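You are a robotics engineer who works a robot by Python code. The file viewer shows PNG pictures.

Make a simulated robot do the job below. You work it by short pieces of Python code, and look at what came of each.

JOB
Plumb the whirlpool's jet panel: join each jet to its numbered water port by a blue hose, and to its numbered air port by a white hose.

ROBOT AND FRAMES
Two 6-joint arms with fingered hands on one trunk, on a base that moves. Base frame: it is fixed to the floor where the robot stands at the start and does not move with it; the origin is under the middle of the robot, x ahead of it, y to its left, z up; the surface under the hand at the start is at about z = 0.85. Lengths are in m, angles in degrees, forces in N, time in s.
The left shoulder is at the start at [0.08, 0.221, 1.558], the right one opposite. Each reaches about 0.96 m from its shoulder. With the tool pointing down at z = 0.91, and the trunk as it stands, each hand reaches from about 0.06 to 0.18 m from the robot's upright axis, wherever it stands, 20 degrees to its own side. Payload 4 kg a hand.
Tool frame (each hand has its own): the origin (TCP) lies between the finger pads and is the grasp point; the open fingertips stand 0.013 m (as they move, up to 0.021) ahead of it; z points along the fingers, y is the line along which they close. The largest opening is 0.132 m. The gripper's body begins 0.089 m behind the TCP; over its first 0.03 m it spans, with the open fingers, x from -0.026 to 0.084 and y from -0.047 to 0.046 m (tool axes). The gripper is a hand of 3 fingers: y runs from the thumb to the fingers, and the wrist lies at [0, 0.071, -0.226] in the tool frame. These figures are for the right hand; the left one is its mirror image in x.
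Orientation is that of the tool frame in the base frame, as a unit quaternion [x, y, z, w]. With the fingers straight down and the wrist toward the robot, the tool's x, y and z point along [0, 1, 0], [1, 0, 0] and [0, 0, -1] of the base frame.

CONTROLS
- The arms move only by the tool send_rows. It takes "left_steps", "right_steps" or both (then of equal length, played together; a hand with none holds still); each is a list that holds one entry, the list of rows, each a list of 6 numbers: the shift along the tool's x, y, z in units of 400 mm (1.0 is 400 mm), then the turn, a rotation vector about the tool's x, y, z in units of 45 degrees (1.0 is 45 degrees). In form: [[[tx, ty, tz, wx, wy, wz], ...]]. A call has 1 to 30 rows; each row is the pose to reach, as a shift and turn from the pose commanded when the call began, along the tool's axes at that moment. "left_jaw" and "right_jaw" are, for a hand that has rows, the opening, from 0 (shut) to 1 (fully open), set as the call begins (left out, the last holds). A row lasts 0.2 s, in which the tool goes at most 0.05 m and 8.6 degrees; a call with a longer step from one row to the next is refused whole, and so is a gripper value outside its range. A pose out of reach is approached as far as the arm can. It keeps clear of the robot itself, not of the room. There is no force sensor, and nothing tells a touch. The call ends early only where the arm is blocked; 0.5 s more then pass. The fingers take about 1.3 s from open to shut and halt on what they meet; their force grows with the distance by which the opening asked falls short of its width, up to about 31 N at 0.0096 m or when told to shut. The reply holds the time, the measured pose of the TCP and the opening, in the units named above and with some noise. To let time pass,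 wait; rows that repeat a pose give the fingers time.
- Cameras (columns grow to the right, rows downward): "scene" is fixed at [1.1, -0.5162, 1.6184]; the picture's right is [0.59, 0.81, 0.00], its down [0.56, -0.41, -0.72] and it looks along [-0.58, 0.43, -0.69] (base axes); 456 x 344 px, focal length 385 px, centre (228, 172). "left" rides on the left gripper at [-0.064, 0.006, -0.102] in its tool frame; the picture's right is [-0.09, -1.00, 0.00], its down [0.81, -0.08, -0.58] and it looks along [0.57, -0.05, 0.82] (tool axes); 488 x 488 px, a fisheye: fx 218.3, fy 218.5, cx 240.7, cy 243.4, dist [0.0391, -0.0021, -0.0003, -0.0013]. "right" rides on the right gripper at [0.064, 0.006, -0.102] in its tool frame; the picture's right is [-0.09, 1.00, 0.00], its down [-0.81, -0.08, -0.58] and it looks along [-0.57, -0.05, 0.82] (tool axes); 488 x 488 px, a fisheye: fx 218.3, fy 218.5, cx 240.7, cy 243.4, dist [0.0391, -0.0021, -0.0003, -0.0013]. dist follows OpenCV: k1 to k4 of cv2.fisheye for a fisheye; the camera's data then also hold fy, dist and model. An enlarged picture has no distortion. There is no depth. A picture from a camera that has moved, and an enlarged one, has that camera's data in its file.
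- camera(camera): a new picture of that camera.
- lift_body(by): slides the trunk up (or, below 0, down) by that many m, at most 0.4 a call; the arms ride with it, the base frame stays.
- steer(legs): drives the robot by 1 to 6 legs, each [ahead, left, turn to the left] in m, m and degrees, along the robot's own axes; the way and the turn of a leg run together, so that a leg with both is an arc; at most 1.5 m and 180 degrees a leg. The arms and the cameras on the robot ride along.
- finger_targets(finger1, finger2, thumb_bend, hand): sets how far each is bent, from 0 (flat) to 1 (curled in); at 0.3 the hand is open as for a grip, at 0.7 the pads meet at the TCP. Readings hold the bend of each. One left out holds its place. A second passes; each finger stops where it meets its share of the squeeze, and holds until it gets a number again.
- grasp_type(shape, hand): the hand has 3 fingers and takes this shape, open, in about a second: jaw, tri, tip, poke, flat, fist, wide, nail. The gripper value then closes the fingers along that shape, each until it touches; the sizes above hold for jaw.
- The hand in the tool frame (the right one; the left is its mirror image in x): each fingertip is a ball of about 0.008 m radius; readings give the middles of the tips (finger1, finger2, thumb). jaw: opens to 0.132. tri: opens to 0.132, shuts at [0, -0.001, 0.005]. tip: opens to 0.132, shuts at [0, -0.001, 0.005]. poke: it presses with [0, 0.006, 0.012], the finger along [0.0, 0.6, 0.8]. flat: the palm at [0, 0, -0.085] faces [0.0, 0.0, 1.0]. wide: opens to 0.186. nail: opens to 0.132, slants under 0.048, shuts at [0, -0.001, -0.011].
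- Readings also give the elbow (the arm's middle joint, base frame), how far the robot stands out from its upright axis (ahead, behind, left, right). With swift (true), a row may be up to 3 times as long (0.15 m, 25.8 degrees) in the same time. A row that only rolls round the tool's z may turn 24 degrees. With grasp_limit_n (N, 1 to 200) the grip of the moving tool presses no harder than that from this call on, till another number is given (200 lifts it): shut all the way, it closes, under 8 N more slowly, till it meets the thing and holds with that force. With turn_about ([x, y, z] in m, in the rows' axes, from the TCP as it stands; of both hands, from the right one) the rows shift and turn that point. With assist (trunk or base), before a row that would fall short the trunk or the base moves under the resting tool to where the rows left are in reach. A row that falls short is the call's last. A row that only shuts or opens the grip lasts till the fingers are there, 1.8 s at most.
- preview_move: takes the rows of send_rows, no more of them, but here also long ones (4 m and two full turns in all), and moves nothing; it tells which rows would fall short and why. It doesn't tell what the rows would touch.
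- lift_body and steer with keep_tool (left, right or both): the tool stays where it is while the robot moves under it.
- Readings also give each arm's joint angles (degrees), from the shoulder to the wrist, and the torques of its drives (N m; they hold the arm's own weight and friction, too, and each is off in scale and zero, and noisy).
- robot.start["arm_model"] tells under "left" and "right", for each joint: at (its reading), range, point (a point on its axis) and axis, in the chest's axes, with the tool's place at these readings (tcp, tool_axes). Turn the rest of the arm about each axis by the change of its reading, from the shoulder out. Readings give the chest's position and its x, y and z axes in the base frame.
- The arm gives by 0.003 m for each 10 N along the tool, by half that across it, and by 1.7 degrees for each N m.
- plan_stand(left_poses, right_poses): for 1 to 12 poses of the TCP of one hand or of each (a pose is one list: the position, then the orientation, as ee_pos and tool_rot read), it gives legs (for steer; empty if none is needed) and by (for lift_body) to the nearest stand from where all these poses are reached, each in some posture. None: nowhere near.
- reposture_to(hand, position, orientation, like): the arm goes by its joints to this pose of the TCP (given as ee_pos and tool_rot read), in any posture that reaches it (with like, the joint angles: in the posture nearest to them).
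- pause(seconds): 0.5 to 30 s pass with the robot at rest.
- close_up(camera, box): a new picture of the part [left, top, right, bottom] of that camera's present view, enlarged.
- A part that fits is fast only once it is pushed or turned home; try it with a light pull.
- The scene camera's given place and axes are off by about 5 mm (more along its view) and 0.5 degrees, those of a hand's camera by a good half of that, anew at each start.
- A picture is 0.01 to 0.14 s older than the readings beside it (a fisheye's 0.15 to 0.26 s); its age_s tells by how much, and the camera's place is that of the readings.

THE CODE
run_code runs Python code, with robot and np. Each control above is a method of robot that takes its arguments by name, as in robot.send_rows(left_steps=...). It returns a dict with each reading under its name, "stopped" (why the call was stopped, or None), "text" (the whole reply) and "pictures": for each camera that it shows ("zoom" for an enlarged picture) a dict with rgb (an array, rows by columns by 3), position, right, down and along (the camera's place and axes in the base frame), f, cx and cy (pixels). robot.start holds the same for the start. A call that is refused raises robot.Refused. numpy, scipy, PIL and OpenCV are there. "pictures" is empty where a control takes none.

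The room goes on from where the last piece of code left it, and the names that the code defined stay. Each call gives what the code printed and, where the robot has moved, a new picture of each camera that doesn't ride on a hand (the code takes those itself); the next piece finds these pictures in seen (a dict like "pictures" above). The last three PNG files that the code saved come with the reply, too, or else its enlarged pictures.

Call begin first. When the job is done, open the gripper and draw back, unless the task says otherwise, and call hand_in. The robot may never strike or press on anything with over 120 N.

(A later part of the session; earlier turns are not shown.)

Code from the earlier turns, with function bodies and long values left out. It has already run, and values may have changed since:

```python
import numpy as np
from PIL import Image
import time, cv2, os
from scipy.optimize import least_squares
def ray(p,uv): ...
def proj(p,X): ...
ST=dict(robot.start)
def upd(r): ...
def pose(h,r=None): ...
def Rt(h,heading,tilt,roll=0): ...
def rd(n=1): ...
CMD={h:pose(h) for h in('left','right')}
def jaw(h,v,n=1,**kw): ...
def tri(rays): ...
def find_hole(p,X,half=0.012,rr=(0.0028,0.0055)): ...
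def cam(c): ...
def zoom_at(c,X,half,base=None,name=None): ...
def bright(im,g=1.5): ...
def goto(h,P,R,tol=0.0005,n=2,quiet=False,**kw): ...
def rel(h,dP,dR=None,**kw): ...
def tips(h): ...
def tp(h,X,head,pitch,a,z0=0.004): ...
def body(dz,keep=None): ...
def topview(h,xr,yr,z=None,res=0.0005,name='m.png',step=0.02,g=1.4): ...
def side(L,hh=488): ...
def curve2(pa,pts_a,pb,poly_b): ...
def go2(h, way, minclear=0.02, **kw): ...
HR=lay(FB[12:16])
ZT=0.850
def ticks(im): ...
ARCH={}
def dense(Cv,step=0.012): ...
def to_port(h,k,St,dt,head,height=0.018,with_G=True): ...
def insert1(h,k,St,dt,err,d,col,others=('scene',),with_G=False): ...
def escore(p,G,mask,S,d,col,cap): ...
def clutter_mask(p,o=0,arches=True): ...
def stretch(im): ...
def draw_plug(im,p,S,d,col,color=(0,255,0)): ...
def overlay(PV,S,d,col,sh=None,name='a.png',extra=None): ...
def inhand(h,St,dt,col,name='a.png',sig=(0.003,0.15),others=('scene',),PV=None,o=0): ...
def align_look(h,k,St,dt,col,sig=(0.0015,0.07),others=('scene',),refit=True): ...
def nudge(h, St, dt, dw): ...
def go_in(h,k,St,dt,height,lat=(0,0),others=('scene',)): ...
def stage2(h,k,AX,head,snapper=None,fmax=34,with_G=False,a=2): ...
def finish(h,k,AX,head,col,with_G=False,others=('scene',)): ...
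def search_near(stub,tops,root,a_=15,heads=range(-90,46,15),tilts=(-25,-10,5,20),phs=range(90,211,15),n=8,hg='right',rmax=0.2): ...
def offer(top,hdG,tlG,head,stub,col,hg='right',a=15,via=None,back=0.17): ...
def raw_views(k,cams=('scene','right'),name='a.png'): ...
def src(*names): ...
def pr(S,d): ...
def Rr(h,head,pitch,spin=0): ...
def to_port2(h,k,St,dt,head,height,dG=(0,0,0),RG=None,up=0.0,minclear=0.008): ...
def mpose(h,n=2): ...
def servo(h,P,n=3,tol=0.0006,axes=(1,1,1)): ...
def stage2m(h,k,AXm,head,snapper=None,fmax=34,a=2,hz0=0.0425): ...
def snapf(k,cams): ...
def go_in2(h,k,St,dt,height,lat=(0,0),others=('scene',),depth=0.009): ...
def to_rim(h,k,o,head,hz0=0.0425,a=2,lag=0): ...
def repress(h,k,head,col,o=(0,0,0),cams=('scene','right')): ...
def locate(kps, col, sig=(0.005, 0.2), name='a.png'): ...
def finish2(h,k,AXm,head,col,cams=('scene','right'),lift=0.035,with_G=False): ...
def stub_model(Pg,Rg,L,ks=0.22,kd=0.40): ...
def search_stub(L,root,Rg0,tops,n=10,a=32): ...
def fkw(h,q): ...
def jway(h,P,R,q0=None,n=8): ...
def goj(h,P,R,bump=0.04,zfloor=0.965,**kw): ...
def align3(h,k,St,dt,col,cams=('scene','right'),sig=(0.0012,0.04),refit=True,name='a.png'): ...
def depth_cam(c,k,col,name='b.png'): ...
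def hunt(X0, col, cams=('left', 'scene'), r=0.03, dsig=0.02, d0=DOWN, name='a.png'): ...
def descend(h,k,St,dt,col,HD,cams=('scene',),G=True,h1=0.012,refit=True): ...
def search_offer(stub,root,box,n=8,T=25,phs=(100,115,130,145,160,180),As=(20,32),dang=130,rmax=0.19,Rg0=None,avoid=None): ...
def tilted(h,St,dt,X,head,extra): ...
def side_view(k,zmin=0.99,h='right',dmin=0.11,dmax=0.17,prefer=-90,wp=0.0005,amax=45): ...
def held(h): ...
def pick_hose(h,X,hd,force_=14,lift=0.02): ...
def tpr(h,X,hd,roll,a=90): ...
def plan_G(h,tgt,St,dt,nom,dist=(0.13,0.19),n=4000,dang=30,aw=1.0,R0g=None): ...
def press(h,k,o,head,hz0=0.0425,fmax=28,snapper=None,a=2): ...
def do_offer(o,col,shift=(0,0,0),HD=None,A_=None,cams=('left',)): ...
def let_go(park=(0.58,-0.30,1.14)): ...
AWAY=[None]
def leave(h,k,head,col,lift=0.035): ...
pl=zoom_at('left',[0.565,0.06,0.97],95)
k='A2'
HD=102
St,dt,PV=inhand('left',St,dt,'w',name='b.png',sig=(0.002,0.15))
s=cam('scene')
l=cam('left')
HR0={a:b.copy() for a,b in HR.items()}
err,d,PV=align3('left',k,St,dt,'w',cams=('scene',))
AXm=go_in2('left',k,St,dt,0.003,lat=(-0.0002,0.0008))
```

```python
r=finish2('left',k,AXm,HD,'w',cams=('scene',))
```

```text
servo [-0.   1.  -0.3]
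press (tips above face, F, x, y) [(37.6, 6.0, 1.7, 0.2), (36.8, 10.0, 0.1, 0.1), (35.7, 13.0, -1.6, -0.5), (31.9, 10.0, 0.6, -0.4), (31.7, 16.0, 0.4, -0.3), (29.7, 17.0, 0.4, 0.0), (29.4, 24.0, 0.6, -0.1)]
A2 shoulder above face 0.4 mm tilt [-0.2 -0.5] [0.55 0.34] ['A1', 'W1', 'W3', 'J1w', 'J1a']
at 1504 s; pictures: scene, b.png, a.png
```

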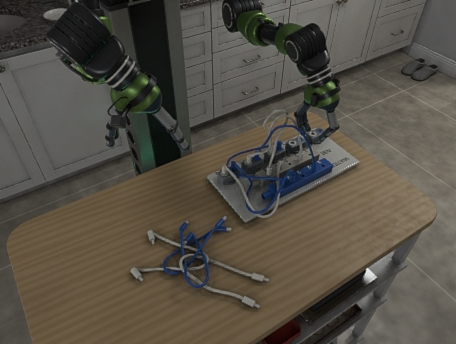

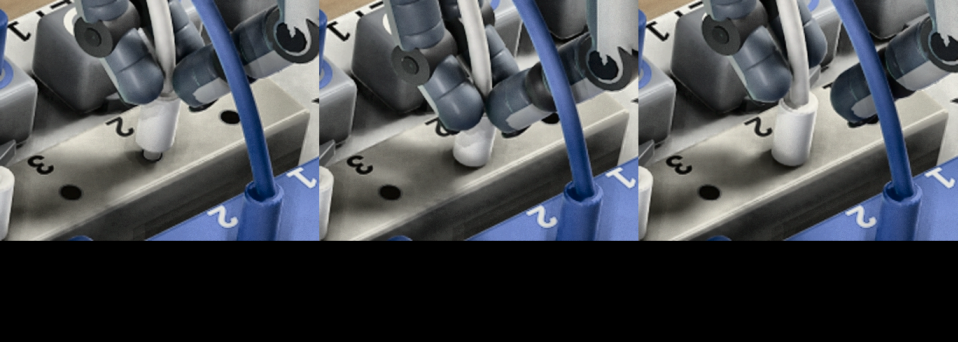

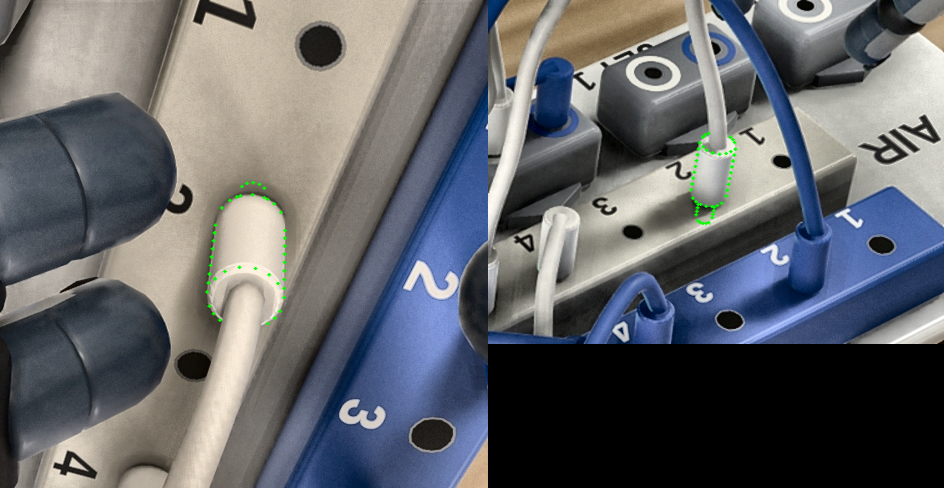

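```python
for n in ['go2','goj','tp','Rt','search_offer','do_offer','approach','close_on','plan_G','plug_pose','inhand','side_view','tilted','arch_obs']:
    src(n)
P,R=CMD['left']
go2('left',[(P+[0,0.04,0.01],R),(P+[0,0.10,0.06],R)],step=0.02)
rd(); print(pose('left')[0])
s=cam('scene'); l=cam('left')
Image.fromarray(side([bright(l['rgb'],1.2),bright(zoom_at('scene',np.array([0.56,0.03,0.94]),100,s)['rgb'],1.3)])).save('a.png')
```

```text
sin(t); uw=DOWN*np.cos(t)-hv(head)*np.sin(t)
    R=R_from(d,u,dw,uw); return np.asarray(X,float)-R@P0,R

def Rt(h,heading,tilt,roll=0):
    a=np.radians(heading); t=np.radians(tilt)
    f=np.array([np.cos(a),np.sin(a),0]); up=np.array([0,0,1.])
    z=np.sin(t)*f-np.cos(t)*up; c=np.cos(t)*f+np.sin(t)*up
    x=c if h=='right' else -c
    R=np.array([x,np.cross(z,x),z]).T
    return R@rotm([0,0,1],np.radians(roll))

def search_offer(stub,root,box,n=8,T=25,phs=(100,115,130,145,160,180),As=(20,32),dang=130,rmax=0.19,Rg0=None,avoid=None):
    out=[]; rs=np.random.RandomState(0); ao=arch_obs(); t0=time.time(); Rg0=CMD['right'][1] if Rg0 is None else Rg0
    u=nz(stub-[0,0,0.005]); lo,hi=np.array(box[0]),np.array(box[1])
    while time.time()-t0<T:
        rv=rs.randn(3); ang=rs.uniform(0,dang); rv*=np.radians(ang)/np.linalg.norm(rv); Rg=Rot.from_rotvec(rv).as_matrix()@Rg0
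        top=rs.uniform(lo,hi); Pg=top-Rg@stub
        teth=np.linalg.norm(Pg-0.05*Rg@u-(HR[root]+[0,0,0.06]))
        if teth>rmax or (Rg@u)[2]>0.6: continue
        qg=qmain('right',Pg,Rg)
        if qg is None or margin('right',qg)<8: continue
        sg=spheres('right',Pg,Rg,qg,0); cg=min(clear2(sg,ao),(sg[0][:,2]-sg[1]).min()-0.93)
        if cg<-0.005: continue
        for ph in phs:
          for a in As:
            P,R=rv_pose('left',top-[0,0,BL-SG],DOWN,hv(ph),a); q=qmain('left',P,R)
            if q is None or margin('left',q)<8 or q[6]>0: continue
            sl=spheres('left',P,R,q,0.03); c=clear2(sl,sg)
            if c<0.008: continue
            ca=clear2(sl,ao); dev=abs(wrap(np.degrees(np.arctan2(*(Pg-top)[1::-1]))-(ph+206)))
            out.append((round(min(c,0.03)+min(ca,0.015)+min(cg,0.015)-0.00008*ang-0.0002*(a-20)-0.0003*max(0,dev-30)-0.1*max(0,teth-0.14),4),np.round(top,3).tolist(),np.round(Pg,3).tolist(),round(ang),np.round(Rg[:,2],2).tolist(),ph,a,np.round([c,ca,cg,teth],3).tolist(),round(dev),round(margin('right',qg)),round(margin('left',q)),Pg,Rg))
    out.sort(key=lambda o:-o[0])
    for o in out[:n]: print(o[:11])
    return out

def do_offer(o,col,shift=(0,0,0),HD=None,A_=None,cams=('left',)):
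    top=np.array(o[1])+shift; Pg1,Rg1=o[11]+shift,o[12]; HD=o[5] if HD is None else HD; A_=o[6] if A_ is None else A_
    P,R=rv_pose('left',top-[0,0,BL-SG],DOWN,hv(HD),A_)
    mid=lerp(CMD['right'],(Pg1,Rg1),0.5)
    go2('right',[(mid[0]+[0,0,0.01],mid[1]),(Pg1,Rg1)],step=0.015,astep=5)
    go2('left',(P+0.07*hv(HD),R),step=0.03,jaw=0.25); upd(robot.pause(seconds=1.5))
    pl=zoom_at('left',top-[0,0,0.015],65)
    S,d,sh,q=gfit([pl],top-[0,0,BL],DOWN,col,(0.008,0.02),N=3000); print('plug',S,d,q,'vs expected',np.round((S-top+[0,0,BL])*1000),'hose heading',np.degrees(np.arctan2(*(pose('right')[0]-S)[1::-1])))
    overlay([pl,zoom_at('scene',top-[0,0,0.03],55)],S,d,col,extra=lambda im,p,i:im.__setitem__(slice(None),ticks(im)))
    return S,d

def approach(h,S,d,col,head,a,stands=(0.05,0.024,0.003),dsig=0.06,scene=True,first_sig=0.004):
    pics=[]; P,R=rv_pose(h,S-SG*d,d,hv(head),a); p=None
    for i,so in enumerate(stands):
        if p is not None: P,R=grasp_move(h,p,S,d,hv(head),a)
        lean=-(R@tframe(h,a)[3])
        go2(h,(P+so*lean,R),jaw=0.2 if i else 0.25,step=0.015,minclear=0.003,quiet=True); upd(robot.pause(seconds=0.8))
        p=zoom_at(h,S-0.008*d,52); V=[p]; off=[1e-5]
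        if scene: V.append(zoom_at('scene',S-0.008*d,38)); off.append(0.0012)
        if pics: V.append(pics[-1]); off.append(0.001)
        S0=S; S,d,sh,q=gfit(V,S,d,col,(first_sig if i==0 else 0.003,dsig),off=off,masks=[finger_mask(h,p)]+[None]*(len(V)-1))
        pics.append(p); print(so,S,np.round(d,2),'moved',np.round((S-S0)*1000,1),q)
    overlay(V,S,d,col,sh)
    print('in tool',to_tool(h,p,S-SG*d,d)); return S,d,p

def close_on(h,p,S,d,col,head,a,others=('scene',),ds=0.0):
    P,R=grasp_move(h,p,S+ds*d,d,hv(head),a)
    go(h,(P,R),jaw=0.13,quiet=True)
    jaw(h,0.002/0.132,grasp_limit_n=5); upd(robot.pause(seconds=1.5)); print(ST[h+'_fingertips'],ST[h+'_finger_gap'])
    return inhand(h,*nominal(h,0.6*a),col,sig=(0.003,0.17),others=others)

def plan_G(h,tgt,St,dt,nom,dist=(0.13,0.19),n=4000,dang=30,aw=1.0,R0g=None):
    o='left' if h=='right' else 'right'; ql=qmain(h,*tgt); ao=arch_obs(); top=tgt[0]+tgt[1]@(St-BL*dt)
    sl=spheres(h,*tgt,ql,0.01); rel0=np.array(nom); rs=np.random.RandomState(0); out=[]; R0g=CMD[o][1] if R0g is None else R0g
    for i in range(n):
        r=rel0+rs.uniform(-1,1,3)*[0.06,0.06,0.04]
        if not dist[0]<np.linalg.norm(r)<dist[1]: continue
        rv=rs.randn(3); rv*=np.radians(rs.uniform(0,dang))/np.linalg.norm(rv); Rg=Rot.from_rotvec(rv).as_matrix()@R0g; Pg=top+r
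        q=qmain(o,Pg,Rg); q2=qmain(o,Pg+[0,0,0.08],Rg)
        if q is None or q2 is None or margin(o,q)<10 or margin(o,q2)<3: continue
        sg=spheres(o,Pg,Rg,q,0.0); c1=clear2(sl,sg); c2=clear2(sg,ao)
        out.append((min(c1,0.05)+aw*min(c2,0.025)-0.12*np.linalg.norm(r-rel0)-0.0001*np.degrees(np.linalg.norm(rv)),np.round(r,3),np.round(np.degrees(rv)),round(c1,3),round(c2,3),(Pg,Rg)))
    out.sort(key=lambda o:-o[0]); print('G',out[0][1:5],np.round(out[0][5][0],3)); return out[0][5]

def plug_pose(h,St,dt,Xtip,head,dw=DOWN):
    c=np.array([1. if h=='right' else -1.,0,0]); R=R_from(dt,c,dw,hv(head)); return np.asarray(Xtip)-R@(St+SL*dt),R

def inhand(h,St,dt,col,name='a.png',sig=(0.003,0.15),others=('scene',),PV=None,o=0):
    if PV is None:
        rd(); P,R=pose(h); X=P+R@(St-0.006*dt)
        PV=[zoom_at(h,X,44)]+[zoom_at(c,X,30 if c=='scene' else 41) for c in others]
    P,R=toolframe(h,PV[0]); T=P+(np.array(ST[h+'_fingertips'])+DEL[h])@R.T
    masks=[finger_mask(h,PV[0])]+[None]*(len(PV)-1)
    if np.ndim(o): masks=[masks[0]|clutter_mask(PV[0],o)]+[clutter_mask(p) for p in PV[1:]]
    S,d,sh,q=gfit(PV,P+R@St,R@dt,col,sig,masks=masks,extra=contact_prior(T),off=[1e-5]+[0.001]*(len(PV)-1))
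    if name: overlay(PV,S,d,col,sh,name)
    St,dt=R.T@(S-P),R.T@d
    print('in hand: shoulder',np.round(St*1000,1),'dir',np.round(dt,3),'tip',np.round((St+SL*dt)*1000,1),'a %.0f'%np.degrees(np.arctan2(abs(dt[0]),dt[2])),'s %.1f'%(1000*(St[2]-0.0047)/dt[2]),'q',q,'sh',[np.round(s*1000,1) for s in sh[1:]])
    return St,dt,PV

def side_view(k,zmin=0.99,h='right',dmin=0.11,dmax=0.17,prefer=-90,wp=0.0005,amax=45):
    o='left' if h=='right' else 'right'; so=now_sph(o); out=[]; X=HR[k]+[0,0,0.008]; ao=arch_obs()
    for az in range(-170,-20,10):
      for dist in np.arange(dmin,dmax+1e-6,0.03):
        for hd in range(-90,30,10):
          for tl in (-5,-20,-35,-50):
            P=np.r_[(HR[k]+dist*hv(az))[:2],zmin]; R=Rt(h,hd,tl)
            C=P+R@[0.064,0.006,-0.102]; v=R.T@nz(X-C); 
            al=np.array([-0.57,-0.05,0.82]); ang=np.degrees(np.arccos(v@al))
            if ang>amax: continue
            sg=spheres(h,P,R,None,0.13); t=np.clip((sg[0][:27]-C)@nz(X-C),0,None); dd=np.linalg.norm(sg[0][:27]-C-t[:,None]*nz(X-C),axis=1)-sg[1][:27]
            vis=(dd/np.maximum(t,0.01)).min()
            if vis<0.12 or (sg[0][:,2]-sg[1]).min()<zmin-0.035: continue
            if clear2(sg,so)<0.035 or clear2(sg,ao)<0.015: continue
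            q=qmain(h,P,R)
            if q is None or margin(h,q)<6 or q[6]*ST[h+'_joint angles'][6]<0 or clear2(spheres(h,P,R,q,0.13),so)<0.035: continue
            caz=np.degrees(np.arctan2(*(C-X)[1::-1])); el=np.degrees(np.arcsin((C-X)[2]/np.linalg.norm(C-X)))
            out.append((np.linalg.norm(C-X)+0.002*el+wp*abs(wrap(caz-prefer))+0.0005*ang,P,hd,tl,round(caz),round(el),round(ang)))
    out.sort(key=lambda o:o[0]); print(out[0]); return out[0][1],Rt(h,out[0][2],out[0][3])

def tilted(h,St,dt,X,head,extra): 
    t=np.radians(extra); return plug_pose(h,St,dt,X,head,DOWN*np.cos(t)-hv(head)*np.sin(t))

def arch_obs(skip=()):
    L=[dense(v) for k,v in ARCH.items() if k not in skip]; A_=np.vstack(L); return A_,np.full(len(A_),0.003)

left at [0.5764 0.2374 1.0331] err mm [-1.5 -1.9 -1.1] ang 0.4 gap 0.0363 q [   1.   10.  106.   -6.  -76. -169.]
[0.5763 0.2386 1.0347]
at 1507 s; pictures: scene, a.png
```

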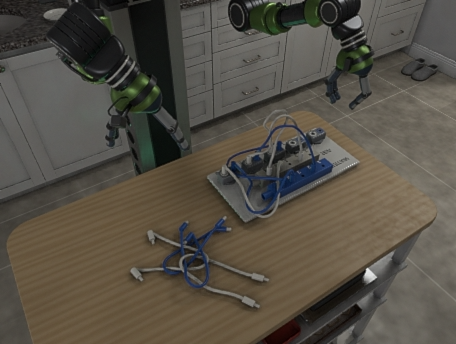

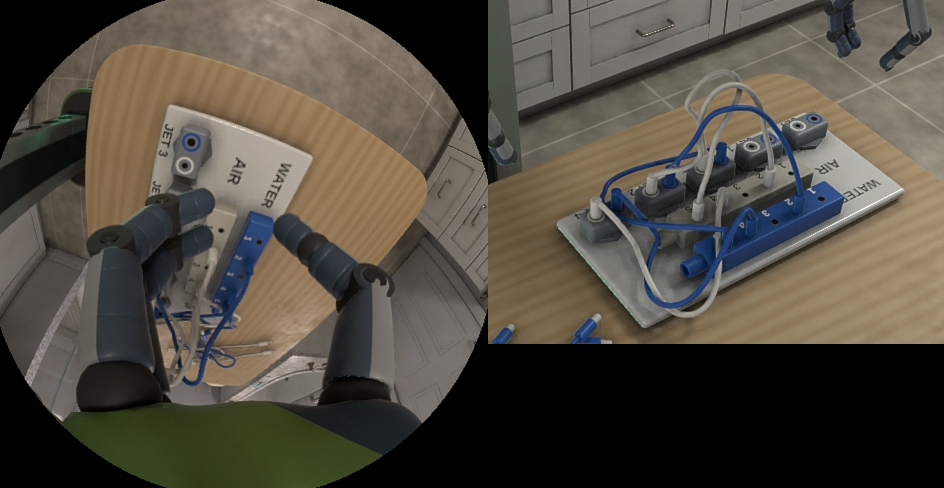

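```python
P,R=tp('left',[0.585,0.225,1.035],100,90,33)
go2('left',(P,R),jaw=1.0,step=0.02)
upd(robot.pause(seconds=1.0))
pl=zoom_at('left',np.array([0.56,0.05,0.97]),120); ps=zoom_at('scene',np.array([0.56,0.04,0.975]),62)
Image.fromarray(ticks(cv2.resize(bright(pl['rgb'],1.3),None,fx=2,fy=2,interpolation=cv2.INTER_CUBIC))).save('a.png')
Image.fromarray(ticks(cv2.resize(bright(ps['rgb'],1.3),None,fx=2,fy=2,interpolation=cv2.INTER_CUBIC))).save('b.png')
```

```text
check left rows 5 bad 4 margin 0 maxstep 7 q [  15.    9.  101.   30.  -70. -172.]
Traceback (most recent call last):
  File "code277", line 2, in <module>
    go2('left',(P,R),jaw=1.0,step=0.02)
    ~~~^^^^^^^^^^^^^^^^^^^^^^^^^^^^^^^^
  File "code59", line 9, in go2
    return go(h,way,**kw)
  File "code15", line 8, in go
    check(h,rows); raise RuntimeError('path not feasible')
                   ^^^^^^^^^^^^^^^^^^^^^^^^^^^^^^^^^^^^^^^
RuntimeError: path not feasible
at 1507 s; pictures: none, as the robot has not moved
```

```python
P,R=tp('left',[0.565,0.225,1.035],112,90,33)
go2('left',(P,R),jaw=1.0,step=0.02)
upd(robot.pause(seconds=1.0))
pl=zoom_at('left',np.array([0.56,0.05,0.97]),120); ps=zoom_at('scene',np.array([0.56,0.04,0.975]),62)
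Image.fromarray(ticks(cv2.resize(bright(pl['rgb'],1.3),None,fx=2,fy=2,interpolation=cv2.INTER_CUBIC))).save('a.png')
Image.fromarray(ticks(cv2.resize(bright(ps['rgb'],1.3),None,fx=2,fy=2,interpolation=cv2.INTER_CUBIC))).save('b.png')
```

```text
left at [0.5629 0.2262 1.0377] err mm [-1.3 -0.8 -0.7] ang 0.3 gap 0.1313 q [  14.    2.  110.   21.  -66. -160.]
at 1509 s; pictures: scene, a.png, b.png
```

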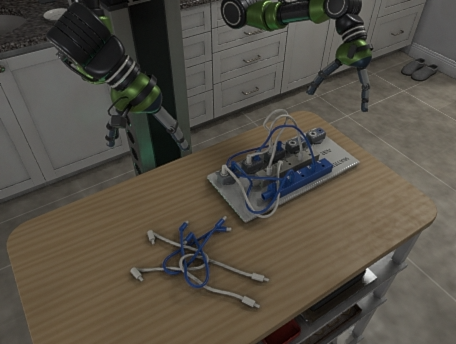

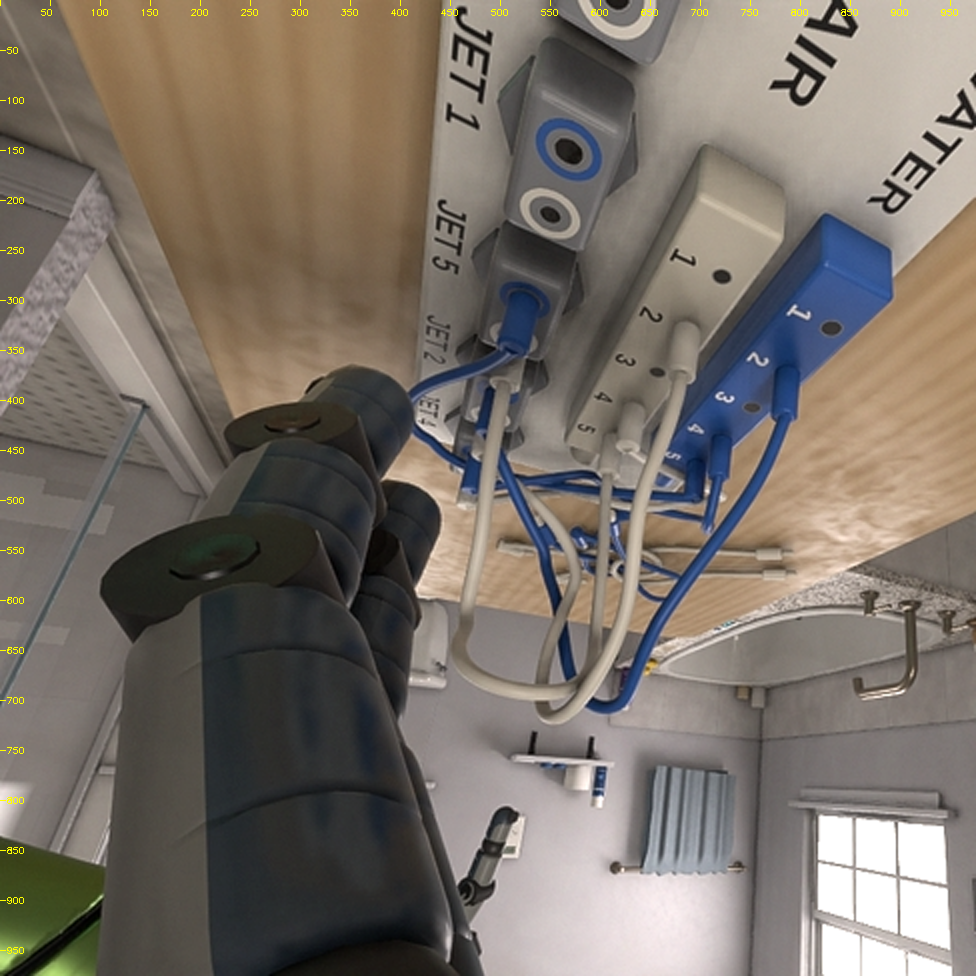

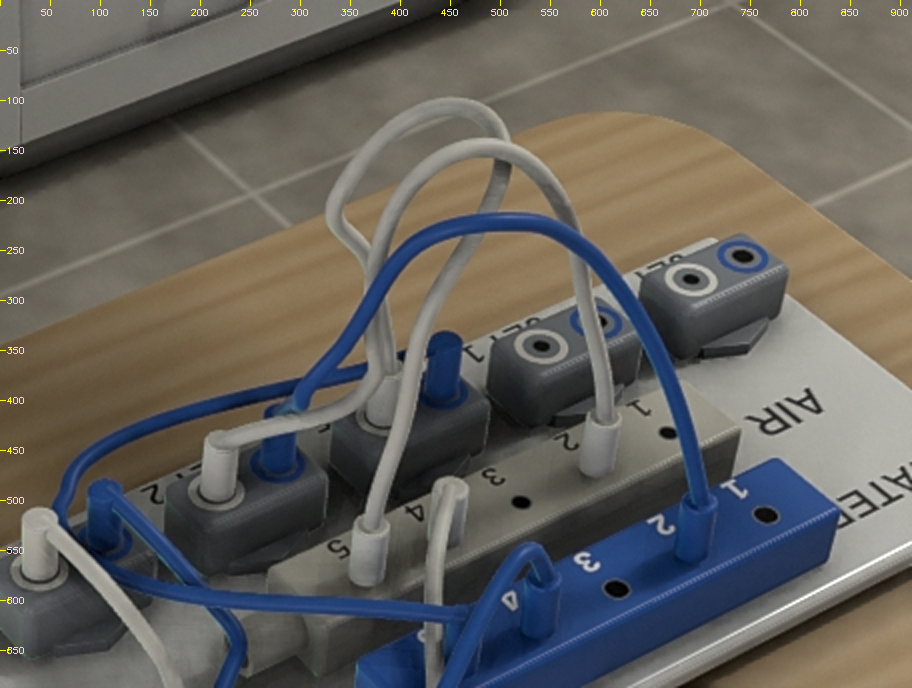

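```python
H2=lambda L:[(u/2,v/2) for u,v in L]
w2=curve2(ps,H2([(603,415),(596,340),(585,270),(570,215),(545,175),(500,148),(450,157),(405,195),(380,250),(372,300),(377,360),(365,395),(320,415),(260,430),(220,440)]),pl,H2([(682,378),(668,430),(650,480),(635,540),(622,610),(606,660),(580,700),(555,717),(541,705),(548,650),(562,605),(573,570),(560,535),(535,500),(500,460),(480,440)]))
b2=curve2(ps,H2([(700,500),(688,430),(665,360),(635,300),(590,252),(540,225),(490,221),(430,235),(390,268),(355,325),(315,375),(290,415)]),pl,H2([(785,420),(765,470),(730,515),(695,560),(660,620),(635,680),(612,706),(580,695),(562,640),(548,570),(525,515),(500,460),(485,430)]))
w5=curve2(ps,H2([(385,385),(378,300),(360,250),(335,215),(355,165),(400,118),(450,103),(490,120),(505,155),(490,205),(455,270),(420,330),(402,420),(385,480),(372,525)]),pl,H2([(505,385),(492,470),(482,550),(468,610),(460,655),(490,685),(540,693),(580,685),(595,640),(603,560),(608,480)]))
for n,c in(('w2',w2),('b2',b2),('w5',w5)): print(n,'len %.3f'%np.linalg.norm(np.diff(c,axis=0),axis=1).sum()); print(np.round(c,3))
```

```text
w2 len 0.358
[[ 0.581  0.099  0.926]
 [ 0.576  0.093  0.961]
 [ 0.574  0.084  0.996]
 [ 0.574  0.072  1.025]
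 [ 0.516  0.12   0.987]
 [ 0.503  0.117  0.985]
 [ 0.499  0.101  0.981]
 [ 0.498  0.081  0.971]
 [ 0.5    0.064  0.959]
 [ 0.505  0.053  0.949]
 [ 0.511  0.043  0.938]
 [ 0.514  0.033  0.931]
 [ 0.511  0.017  0.924]
 [ 0.505 -0.002  0.918]
 [ 0.502 -0.015  0.913]]
b2 len 0.304
[[ 0.634  0.096  0.925]
 [ 0.624  0.094  0.952]
 [ 0.61   0.091  0.976]
 [ 0.599  0.083  1.   ]
 [ 0.592  0.064  1.025]
 [ 0.59   0.041  1.045]
 [ 0.584  0.023  1.05 ]
 [ 0.575  0.007  1.046]
 [ 0.578 -0.013  1.044]
 [ 0.564 -0.014  1.012]
 [ 0.56  -0.026  0.993]
 [ 0.54  -0.019  0.958]]
w5 len 0.275
[[ 0.582 -0.015  0.999]
 [ 0.57   0.002  1.009]
 [ 0.562  0.007  1.015]
 [ 0.556  0.007  1.02 ]
 [ 0.55   0.024  1.027]
 [ 0.545  0.047  1.033]
 [ 0.545  0.066  1.035]
 [ 0.549  0.074  1.033]
 [ 0.555  0.071  1.028]
 [ 0.561  0.055  1.022]
 [ 0.569  0.03   1.013]
 [ 0.576  0.007  1.006]
 [ 0.577 -0.     0.972]
 [ 0.576 -0.004  0.946]
 [ 0.575 -0.008  0.925]]
at 1509 s; pictures: none, as the robot has not moved
```

```python
def curve3(pa,A_,pb,B_,n=60):
    def rs(L,n):
        L=np.array(L,float); s=np.r_[0,np.cumsum(np.linalg.norm(np.diff(L,axis=0),axis=1))]; t=np.linspace(0,s[-1],n); return np.c_[np.interp(t,s,L[:,0]),np.interp(t,s,L[:,1])]
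    ra=[ray(pa,u) for u in rs(A_,n)]; rb=[ray(pb,u) for u in rs(B_,n)]
    T=[[tri([a,b]) for b in rb] for a in ra]; E=np.array([[t[1][0] for t in r] for r in T]); E=E/np.median(E)
    D=np.full((n,n),1e9); D[0,0]=E[0,0]; B={}
    for i in range(n):
        for j in range(n):
            if i==j==0: continue
            c=[(D[i-a,j-b]+(0.02 if a!=b else 0),(i-a,j-b)) for a,b in((1,1),(1,0),(0,1)) if i>=a and j>=b]; m=min(c); D[i,j]=m[0]+E[i,j]; B[i,j]=m[1]
    p=(n-1,n-1); out=[]
    while True:
        out.append(T[p[0]][p[1]][0])
        if p==(0,0): break
        p=B[p]
    out=np.array(out[::-1]); from scipy.ndimage import uniform_filter1d
    return uniform_filter1d(out,5,axis=0,mode='nearest')[::5]
w2=curve3(ps,H2([(603,415),(596,340),(585,270),(570,215),(545,175),(500,148),(450,157),(405,195),(380,250),(372,300),(377,360),(365,395),(320,415),(260,430),(220,440)]),pl,H2([(682,378),(668,430),(650,480),(635,540),(622,610),(606,660),(580,700),(555,717),(541,705),(548,650),(562,605),(573,570),(560,535),(535,500),(500,460),(485,440)]))
b2=curve3(ps,H2([(700,500),(688,430),(665,360),(635,300),(590,252),(540,225),(490,221),(430,235),(390,268),(355,325),(315,375),(290,415)]),pl,H2([(785,420),(765,470),(730,515),(695,560),(660,620),(635,680),(612,706),(580,695),(562,640),(548,570),(525,515),(500,460),(490,425)]))
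w5=curve3(ps,H2([(385,385),(378,300),(360,250),(335,215),(355,165),(400,118),(450,103),(490,120),(505,155),(490,205),(455,270),(420,330),(402,420),(385,480),(372,525)]),pl,H2([(505,385),(492,470),(482,550),(468,610),(460,655),(490,685),(540,693),(580,685),(595,640),(603,560),(608,480)]))
for n,c in(('w2',w2),('b2',b2),('w5',w5)): print(n,'len %.3f'%np.linalg.norm(np.diff(c,axis=0),axis=1).sum()); print(np.round(c,3).tolist())
```

```text
w2 len 0.350
[[0.579, 0.102, 0.922], [0.578, 0.096, 0.944], [0.575, 0.092, 0.97], [0.574, 0.084, 0.993], [0.574, 0.076, 1.016], [0.573, 0.065, 1.037], [0.566, 0.049, 1.055], [0.558, 0.029, 1.057], [0.558, 0.009, 1.049], [0.558, 0.0, 1.028], [0.56, -0.001, 1.002], [0.56, -0.001, 0.977], [0.543, 0.001, 0.953], [0.52, -0.003, 0.93], [0.504, -0.013, 0.914]]
b2 len 0.334
[[0.633, 0.098, 0.923], [0.628, 0.093, 0.944], [0.618, 0.092, 0.963], [0.607, 0.09, 0.981], [0.598, 0.081, 1.002], [0.593, 0.066, 1.021], [0.591, 0.045, 1.041], [0.585, 0.025, 1.05], [0.575, 0.011, 1.045], [0.575, -0.008, 1.04], [0.567, -0.013, 1.019], [0.561, -0.021, 0.999], [0.552, -0.026, 0.975], [0.536, -0.014, 0.952], [0.519, 0.001, 0.932]]
w5 len 0.316
[[0.512, 0.052, 0.919], [0.513, 0.048, 0.941], [0.515, 0.042, 0.964], [0.517, 0.033, 0.986], [0.518, 0.021, 1.007], [0.519, 0.022, 1.03], [0.52, 0.04, 1.043], [0.534, 0.055, 1.052], [0.554, 0.053, 1.051], [0.57, 0.035, 1.042], [0.575, 0.017, 1.027], [0.578, 0.004, 1.008], [0.578, 0.0, 0.98], [0.576, -0.003, 0.949]]
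at 1509 s; pictures: none, as the robot has not moved
```

```python
ARCH['A2']=np.vstack([HR['A2'],w2,HR['J2a']]); ARCH['W2']=np.vstack([HR['W2'],b2,HR['J2w']+[0,0,0.026],HR['J2w']]); ARCH['A5']=np.vstack([HR['J5a'],w5,HR['A5']+[0,0,0.026],HR['A5']])
print(CMD['right'][0], ST['chest position'])
goj('right',np.array([0.62,-0.29,1.02]),Rt('right',0,25),jaw=1.0)
upd(robot.pause(seconds=0.8))
p=topview('right',(0.50,0.86),(-0.46,-0.10),res=0.0004)
ps2=zoom_at('scene',np.array([0.66,-0.29,0.86]),75)
Image.fromarray(ticks(cv2.resize(bright(ps2['rgb'],1.3),None,fx=2,fy=2,interpolation=cv2.INTER_CUBIC))).save('b.png')
```

```text
[ 0.52 -0.3   1.12] [0.0031, -0.0007, 1.5084]
right at [ 0.6202 -0.291   1.0224] err mm [ 0.2 -1.   2.4] ang 0.4 gap 0.132 q [ 18.  14.  94.  46. -96.  73.]
at 1512 s; pictures: scene, m.png, b.png
```

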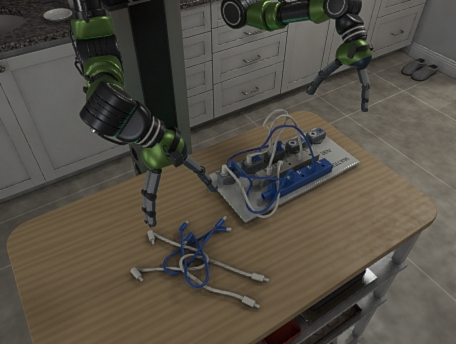

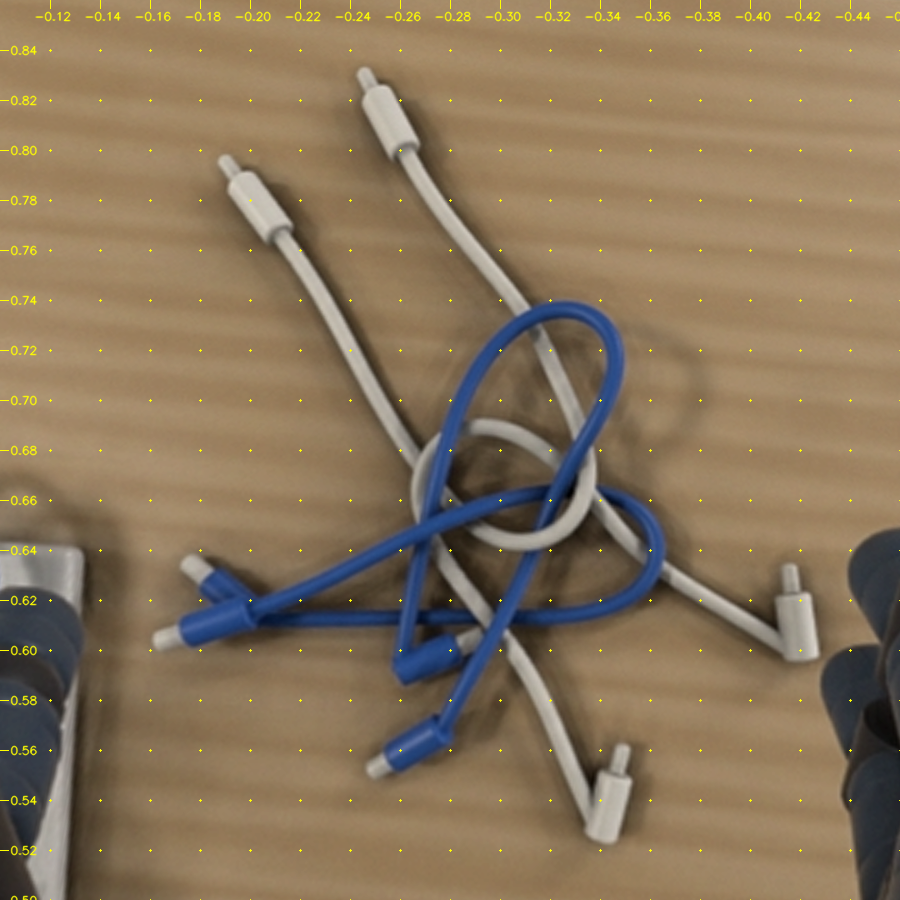

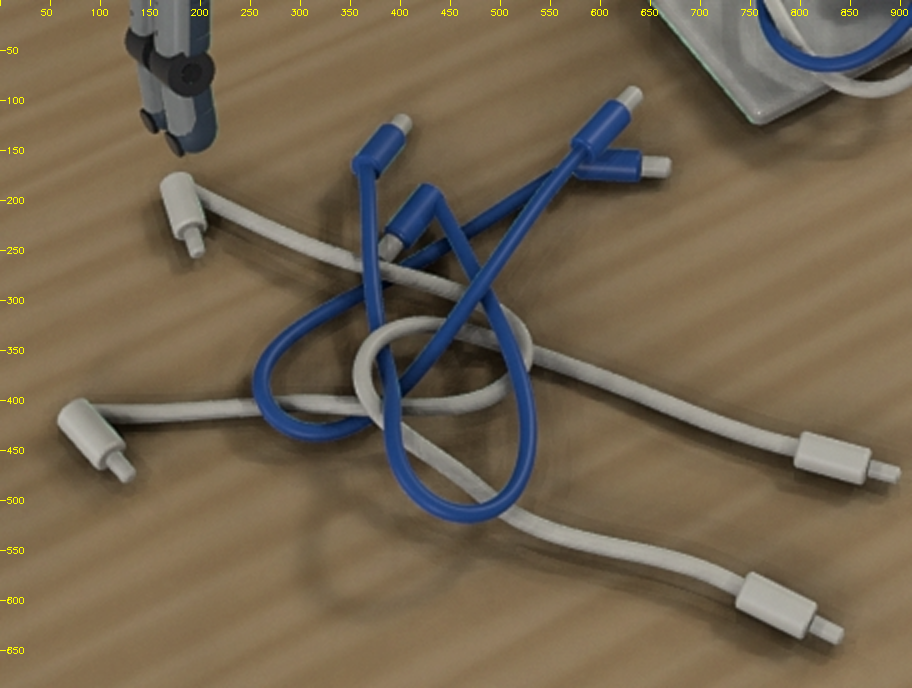

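```python
def o2px(p,L,xr=(0.50,0.86),yr=(-0.46,-0.10),res=0.0004,z=ZT+0.004):
    return [proj(p,np.array([xr[1]-v*res,yr[1]-u*res,z])) for u,v in L]
Pp=curve3(p,o2px(p,[(402,655),(415,575),(432,500),(455,420),(485,360),(520,322),(565,309),(600,325),(616,358),(603,410),(570,470),(540,540),(510,605),(475,670),(445,730)]),
  ps2,H2([(438,200),(465,260),(497,310),(518,375),(528,430),(520,480),(495,507),(460,515),(420,497),(397,455),(388,390),(377,320),(370,250),(366,170)]))
print(np.round(Pp,4).tolist()); print(np.round(np.r_[0,np.cumsum(np.linalg.norm(np.diff(Pp,axis=0),axis=1))],3))
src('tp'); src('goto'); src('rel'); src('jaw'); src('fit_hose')
```

```text
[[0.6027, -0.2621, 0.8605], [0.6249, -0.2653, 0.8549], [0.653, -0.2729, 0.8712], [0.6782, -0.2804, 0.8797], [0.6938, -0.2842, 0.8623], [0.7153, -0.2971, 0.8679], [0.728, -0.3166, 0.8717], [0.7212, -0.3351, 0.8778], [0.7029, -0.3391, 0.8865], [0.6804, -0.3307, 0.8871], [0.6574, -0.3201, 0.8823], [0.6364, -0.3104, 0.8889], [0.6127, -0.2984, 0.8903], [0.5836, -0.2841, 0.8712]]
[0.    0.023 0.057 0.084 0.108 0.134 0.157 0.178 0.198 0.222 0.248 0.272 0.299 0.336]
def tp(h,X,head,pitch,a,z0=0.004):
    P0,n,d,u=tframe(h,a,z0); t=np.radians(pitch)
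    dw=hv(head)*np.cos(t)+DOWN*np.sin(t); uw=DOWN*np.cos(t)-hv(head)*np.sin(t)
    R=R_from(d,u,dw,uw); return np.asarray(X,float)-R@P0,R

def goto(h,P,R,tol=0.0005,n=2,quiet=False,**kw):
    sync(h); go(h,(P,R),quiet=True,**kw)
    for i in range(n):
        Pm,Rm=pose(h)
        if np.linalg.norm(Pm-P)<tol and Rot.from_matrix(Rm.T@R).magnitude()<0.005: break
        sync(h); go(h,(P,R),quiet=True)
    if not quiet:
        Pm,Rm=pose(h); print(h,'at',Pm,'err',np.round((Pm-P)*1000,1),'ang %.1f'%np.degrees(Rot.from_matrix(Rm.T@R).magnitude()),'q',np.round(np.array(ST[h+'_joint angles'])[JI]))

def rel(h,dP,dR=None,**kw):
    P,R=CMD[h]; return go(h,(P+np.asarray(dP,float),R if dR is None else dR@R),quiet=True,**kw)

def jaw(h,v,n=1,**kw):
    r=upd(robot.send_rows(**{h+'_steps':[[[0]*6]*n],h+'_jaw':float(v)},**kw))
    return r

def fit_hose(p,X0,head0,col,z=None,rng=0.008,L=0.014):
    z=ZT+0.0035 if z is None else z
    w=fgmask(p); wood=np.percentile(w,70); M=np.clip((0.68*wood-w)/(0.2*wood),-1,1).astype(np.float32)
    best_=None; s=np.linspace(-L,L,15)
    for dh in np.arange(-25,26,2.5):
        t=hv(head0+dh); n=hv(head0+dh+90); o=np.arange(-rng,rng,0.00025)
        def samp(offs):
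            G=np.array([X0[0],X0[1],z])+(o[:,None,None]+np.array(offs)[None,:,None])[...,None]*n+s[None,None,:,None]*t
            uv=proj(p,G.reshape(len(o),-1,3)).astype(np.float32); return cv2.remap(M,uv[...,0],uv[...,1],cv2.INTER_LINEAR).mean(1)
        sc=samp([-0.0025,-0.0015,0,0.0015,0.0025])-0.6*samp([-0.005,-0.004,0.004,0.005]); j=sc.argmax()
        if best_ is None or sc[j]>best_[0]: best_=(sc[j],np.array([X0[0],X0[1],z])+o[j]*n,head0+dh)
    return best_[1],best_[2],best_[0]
at 1512 s; pictures: none, as the robot has not moved
```

```python
pA=p
X=np.array([0.70,-0.287,0.875])
P,R=tp('right',X+[0,0,0.075],-25,0,90)
goj('right',P,R,jaw=0.35,zfloor=0.93)
upd(robot.pause(seconds=0.8))
pB=zoom_at('right',X,110)
Image.fromarray(ticks(cv2.resize(bright(pB['rgb'],1.3),None,fx=2,fy=2,interpolation=cv2.INTER_CUBIC))).save('a.png')
Image.fromarray(ticks(cv2.resize(bright(pA['rgb'],1.3),None,fx=2,fy=2,interpolation=cv2.INTER_CUBIC))).save('b.png')
print(pA['position'],pB['position'])
```

```text
right at [ 0.7007 -0.288   0.9524] err mm [ 0.7 -1.  -1.6] ang 0.5 gap 0.0458 q [ 13.  38.  48.  40. -79.  97.]
[ 0.6362 -0.2954  1.14  ] [ 0.7557 -0.3195  1.0528]
at 1515 s; pictures: scene, a.png, b.png
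```

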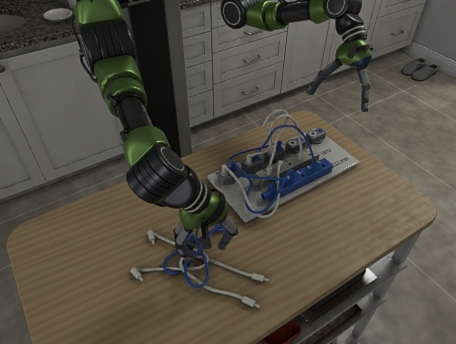

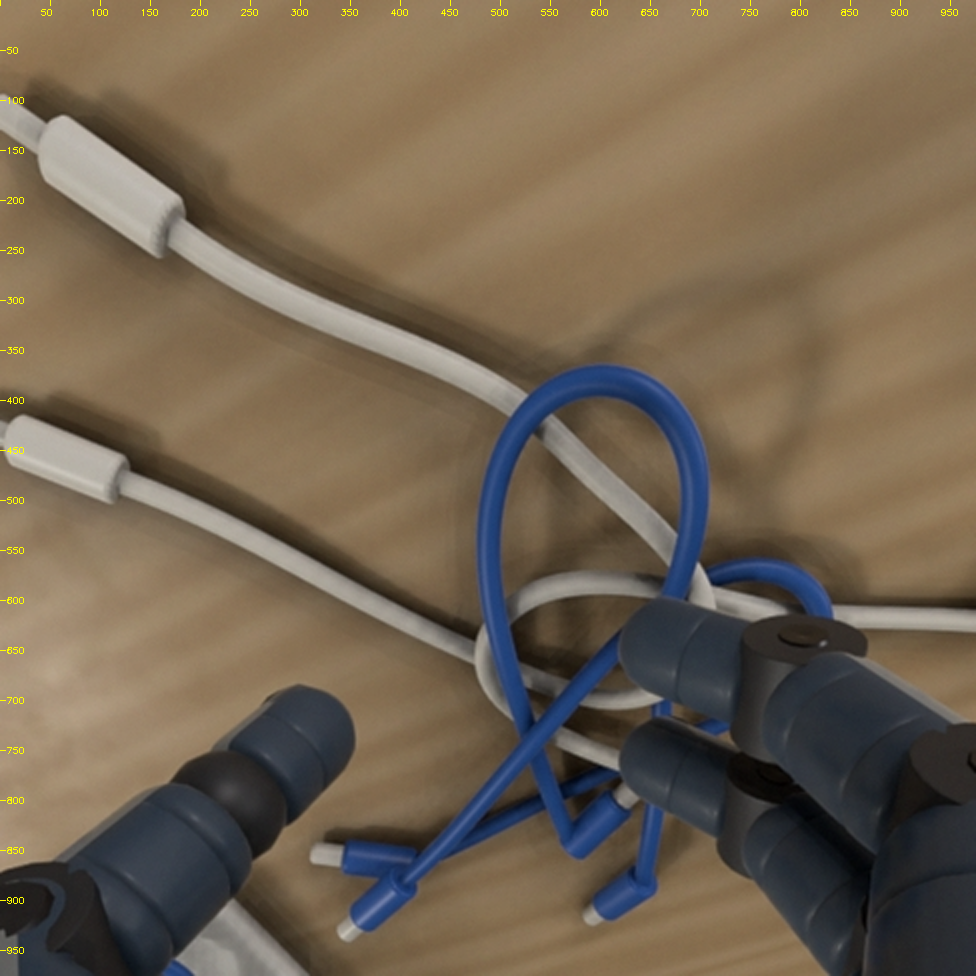

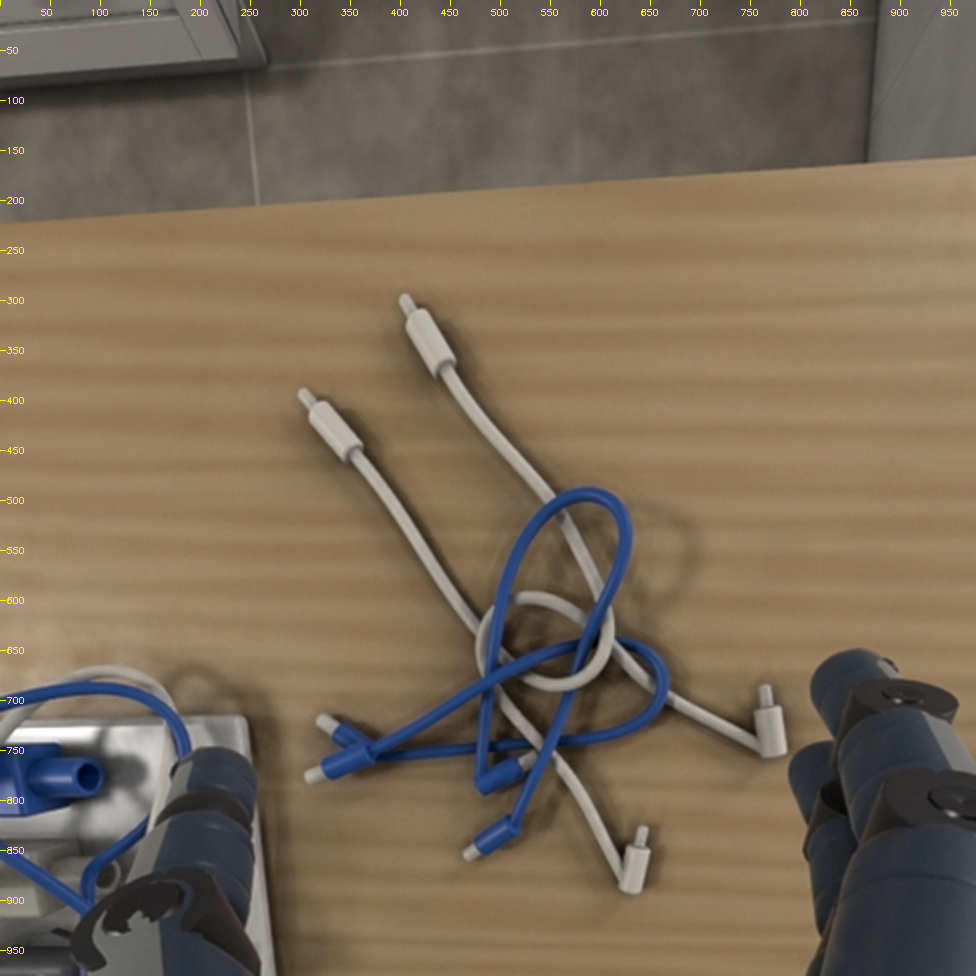

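```python
def pdist(uv,L):
    L=np.array(L,float); a=L[:-1]; b=L[1:]; ab=b-a
    t=np.clip(((uv[:,None]-a[None])*ab[None]).sum(2)/(ab**2).sum(1),0,1); D=uv[:,None]-(a[None]+t[...,None]*ab[None]); dd=np.linalg.norm(D,axis=2); j=dd.argmin(1); i=np.arange(len(uv))
    return dd[i,j]*np.sign(ab[j,0]*D[i,j,1]-ab[j,1]*D[i,j,0])
def curveN(C0,views,sm=0.004):
    C0=np.array(C0,float); n=len(C0); l0=np.linalg.norm(np.diff(C0,axis=0),axis=1)
    def res(x):
        C=x.reshape(n,3); r=[pdist(proj(p,C),L)*np.linalg.norm(C-p['position'],axis=1)/p['f']/0.001 for p,L in views]
        l=np.linalg.norm(np.diff(C,axis=0),axis=1)
        return np.concatenate(r+[(np.diff(C,2,axis=0)/sm).ravel(),(l-l.mean())/0.002,((C-C0)/0.03).ravel()])
    f=least_squares(res,C0.ravel(),x_scale=1e-3,loss='soft_l1'); return f.x.reshape(n,3)
V=[(pB,H2([(570,845),(545,775),(520,705),(500,630),(488,550),(492,480),(520,420),(560,388),(605,378),(655,395),(688,440),(695,495),(685,565),(672,600),(658,750),(648,880)])),
   (pA,H2([(482,782),(487,720),(493,660),(500,600),(515,555),(545,513),(588,494),(618,510),(626,545),(612,590),(595,630),(572,690),(545,755),(515,820)])),
   (ps2,H2([(438,200),(465,260),(497,310),(518,375),(528,430),(520,480),(495,507),(460,515),(420,497),(397,455),(388,390),(377,320),(370,250),(366,170)]))]
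C0=dense(Pp); C0=C0[np.linspace(0,len(C0)-1,24).astype(int)]; C0[:,2]=0.875
C=curveN(C0,V); s_=np.r_[0,np.cumsum(np.linalg.norm(np.diff(C,axis=0),axis=1))]
for a,b in zip(s_,C): print('%.3f'%a,np.round(b,4))
```

```text
0.000 [ 0.6062 -0.2651  0.8712]
0.013 [ 0.6189 -0.2679  0.8726]
0.026 [ 0.6317 -0.2706  0.8742]
0.039 [ 0.6445 -0.2732  0.876 ]
0.053 [ 0.6574 -0.2756  0.8777]
0.066 [ 0.6704 -0.2783  0.8781]
0.079 [ 0.6833 -0.2816  0.8771]
0.093 [ 0.6957 -0.2861  0.8749]
0.106 [ 0.7074 -0.2917  0.8719]
0.119 [ 0.7178 -0.2998  0.869 ]
0.133 [ 0.7256 -0.3107  0.8687]
0.146 [ 0.728  -0.3227  0.8722]
0.159 [ 0.7231 -0.3338  0.8768]
0.172 [ 0.7128 -0.3401  0.8819]
0.185 [ 0.7003 -0.3399  0.8862]
0.198 [ 0.6881 -0.3351  0.8854]
0.212 [ 0.6764 -0.3294  0.8814]
0.225 [ 0.6649 -0.3238  0.8768]
0.239 [ 0.653  -0.3187  0.8731]
0.252 [ 0.6409 -0.3133  0.8706]
0.266 [ 0.6288 -0.3076  0.8695]
0.279 [ 0.6168 -0.3016  0.8698]
0.292 [ 0.605  -0.2955  0.871 ]
0.306 [ 0.5934 -0.2893  0.8728]
at 1515 s; pictures: none, as the robot has not moved
```

```python
X=np.array([0.705,-0.2905,0.870]); P,R=tp('right',X,-29,0,90)
go2('right',(P+[0,0,0.03],R),jaw=0.02/0.132,quiet=True); goto('right',P,R,step=0.012)
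print(tips('right'))
pB2=zoom_at('right',X,70)
Image.fromarray(side([bright(pB2['rgb'],1.3),bright(zoom_at('scene',X,35)['rgb'],1.3)])).save('a.png')
```

```text
check right rows 3 bad 1 margin 1 maxstep 17 q [ 12.  52.   9.  46. -57.  82.]
Traceback (most recent call last):
  File "code285", line 2, in <module>
    go2('right',(P+[0,0,0.03],R),jaw=0.02/0.132,quiet=True); goto('right',P,R,step=0.012)
                                                             ~~~~^^^^^^^^^^^^^^^^^^^^^^^^
  File "code25", line 13, in goto
    sync(h); go(h,(P,R),quiet=True,**kw)
             ~~^^^^^^^^^^^^^^^^^^^^^^^^^
  File "code15", line 8, in go
    check(h,rows); raise RuntimeError('path not feasible')
                   ^^^^^^^^^^^^^^^^^^^^^^^^^^^^^^^^^^^^^^^
RuntimeError: path not feasible
at 1516 s; pictures: scene
```

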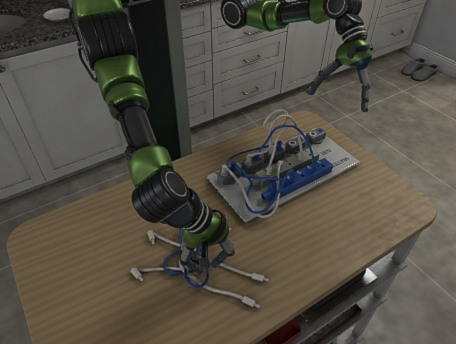

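```python
body(-0.04,keep='both')
goto('right',P+[0,0,0.03],R,step=0.012,quiet=True)
goto('right',P,R,step=0.012)
print(tips('right'))
pB2=zoom_at('right',X,70)
Image.fromarray(side([bright(pB2['rgb'],1.3),bright(zoom_at('scene',X,35)['rgb'],1.3)])).save('a.png')
```

```text
chest [0.0043, -0.0001, 1.469] None
right at [ 0.7051 -0.2918  0.8737] err [ 0.1 -1.3 -0.3] ang 0.4 q [ 12.  42.  34.  41. -69.  94.]
[[ 0.7069 -0.3131  0.8688]
 [ 0.6863 -0.3017  0.8682]
 [ 0.7147 -0.2754  0.8693]]
at 1523 s; pictures: scene, a.png
```

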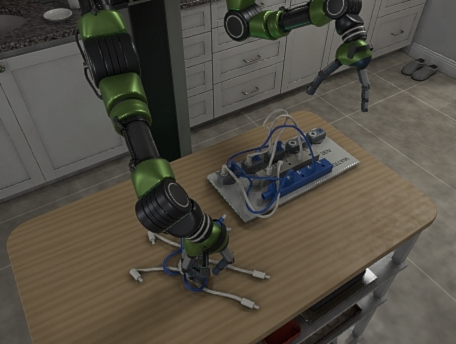

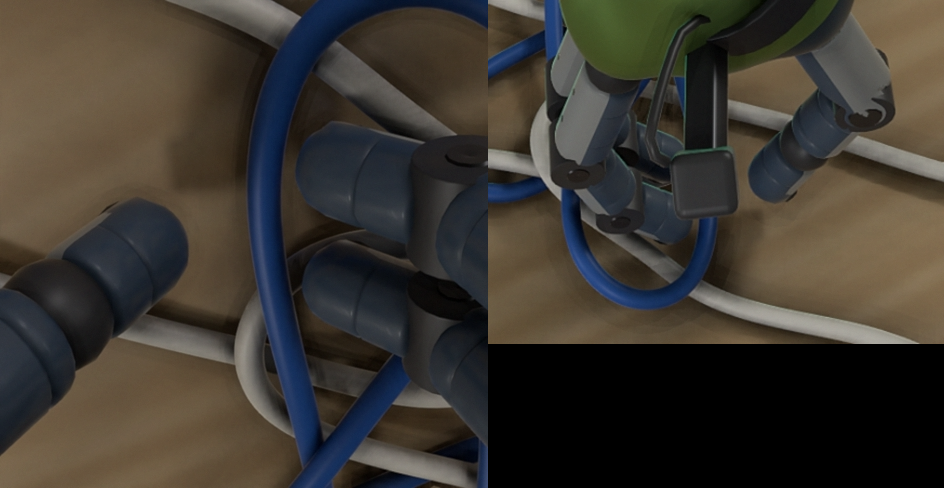

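```python
jaw('right',0.0,n=8,grasp_limit_n=11); print('closed %.4f'%held('right'))
rel('right',[0.005,0,0.012],step=0.008); print('lifted %.4f'%held('right'))
pB2=zoom_at('right',pose('right')[0],90)
Image.fromarray(side([bright(pB2['rgb'],1.3),bright(zoom_at('scene',X,70)['rgb'],1.3)])).save('a.png')
```

```text
closed 0.0164
lifted 0.0164
at 1526 s; pictures: scene, a.png
```

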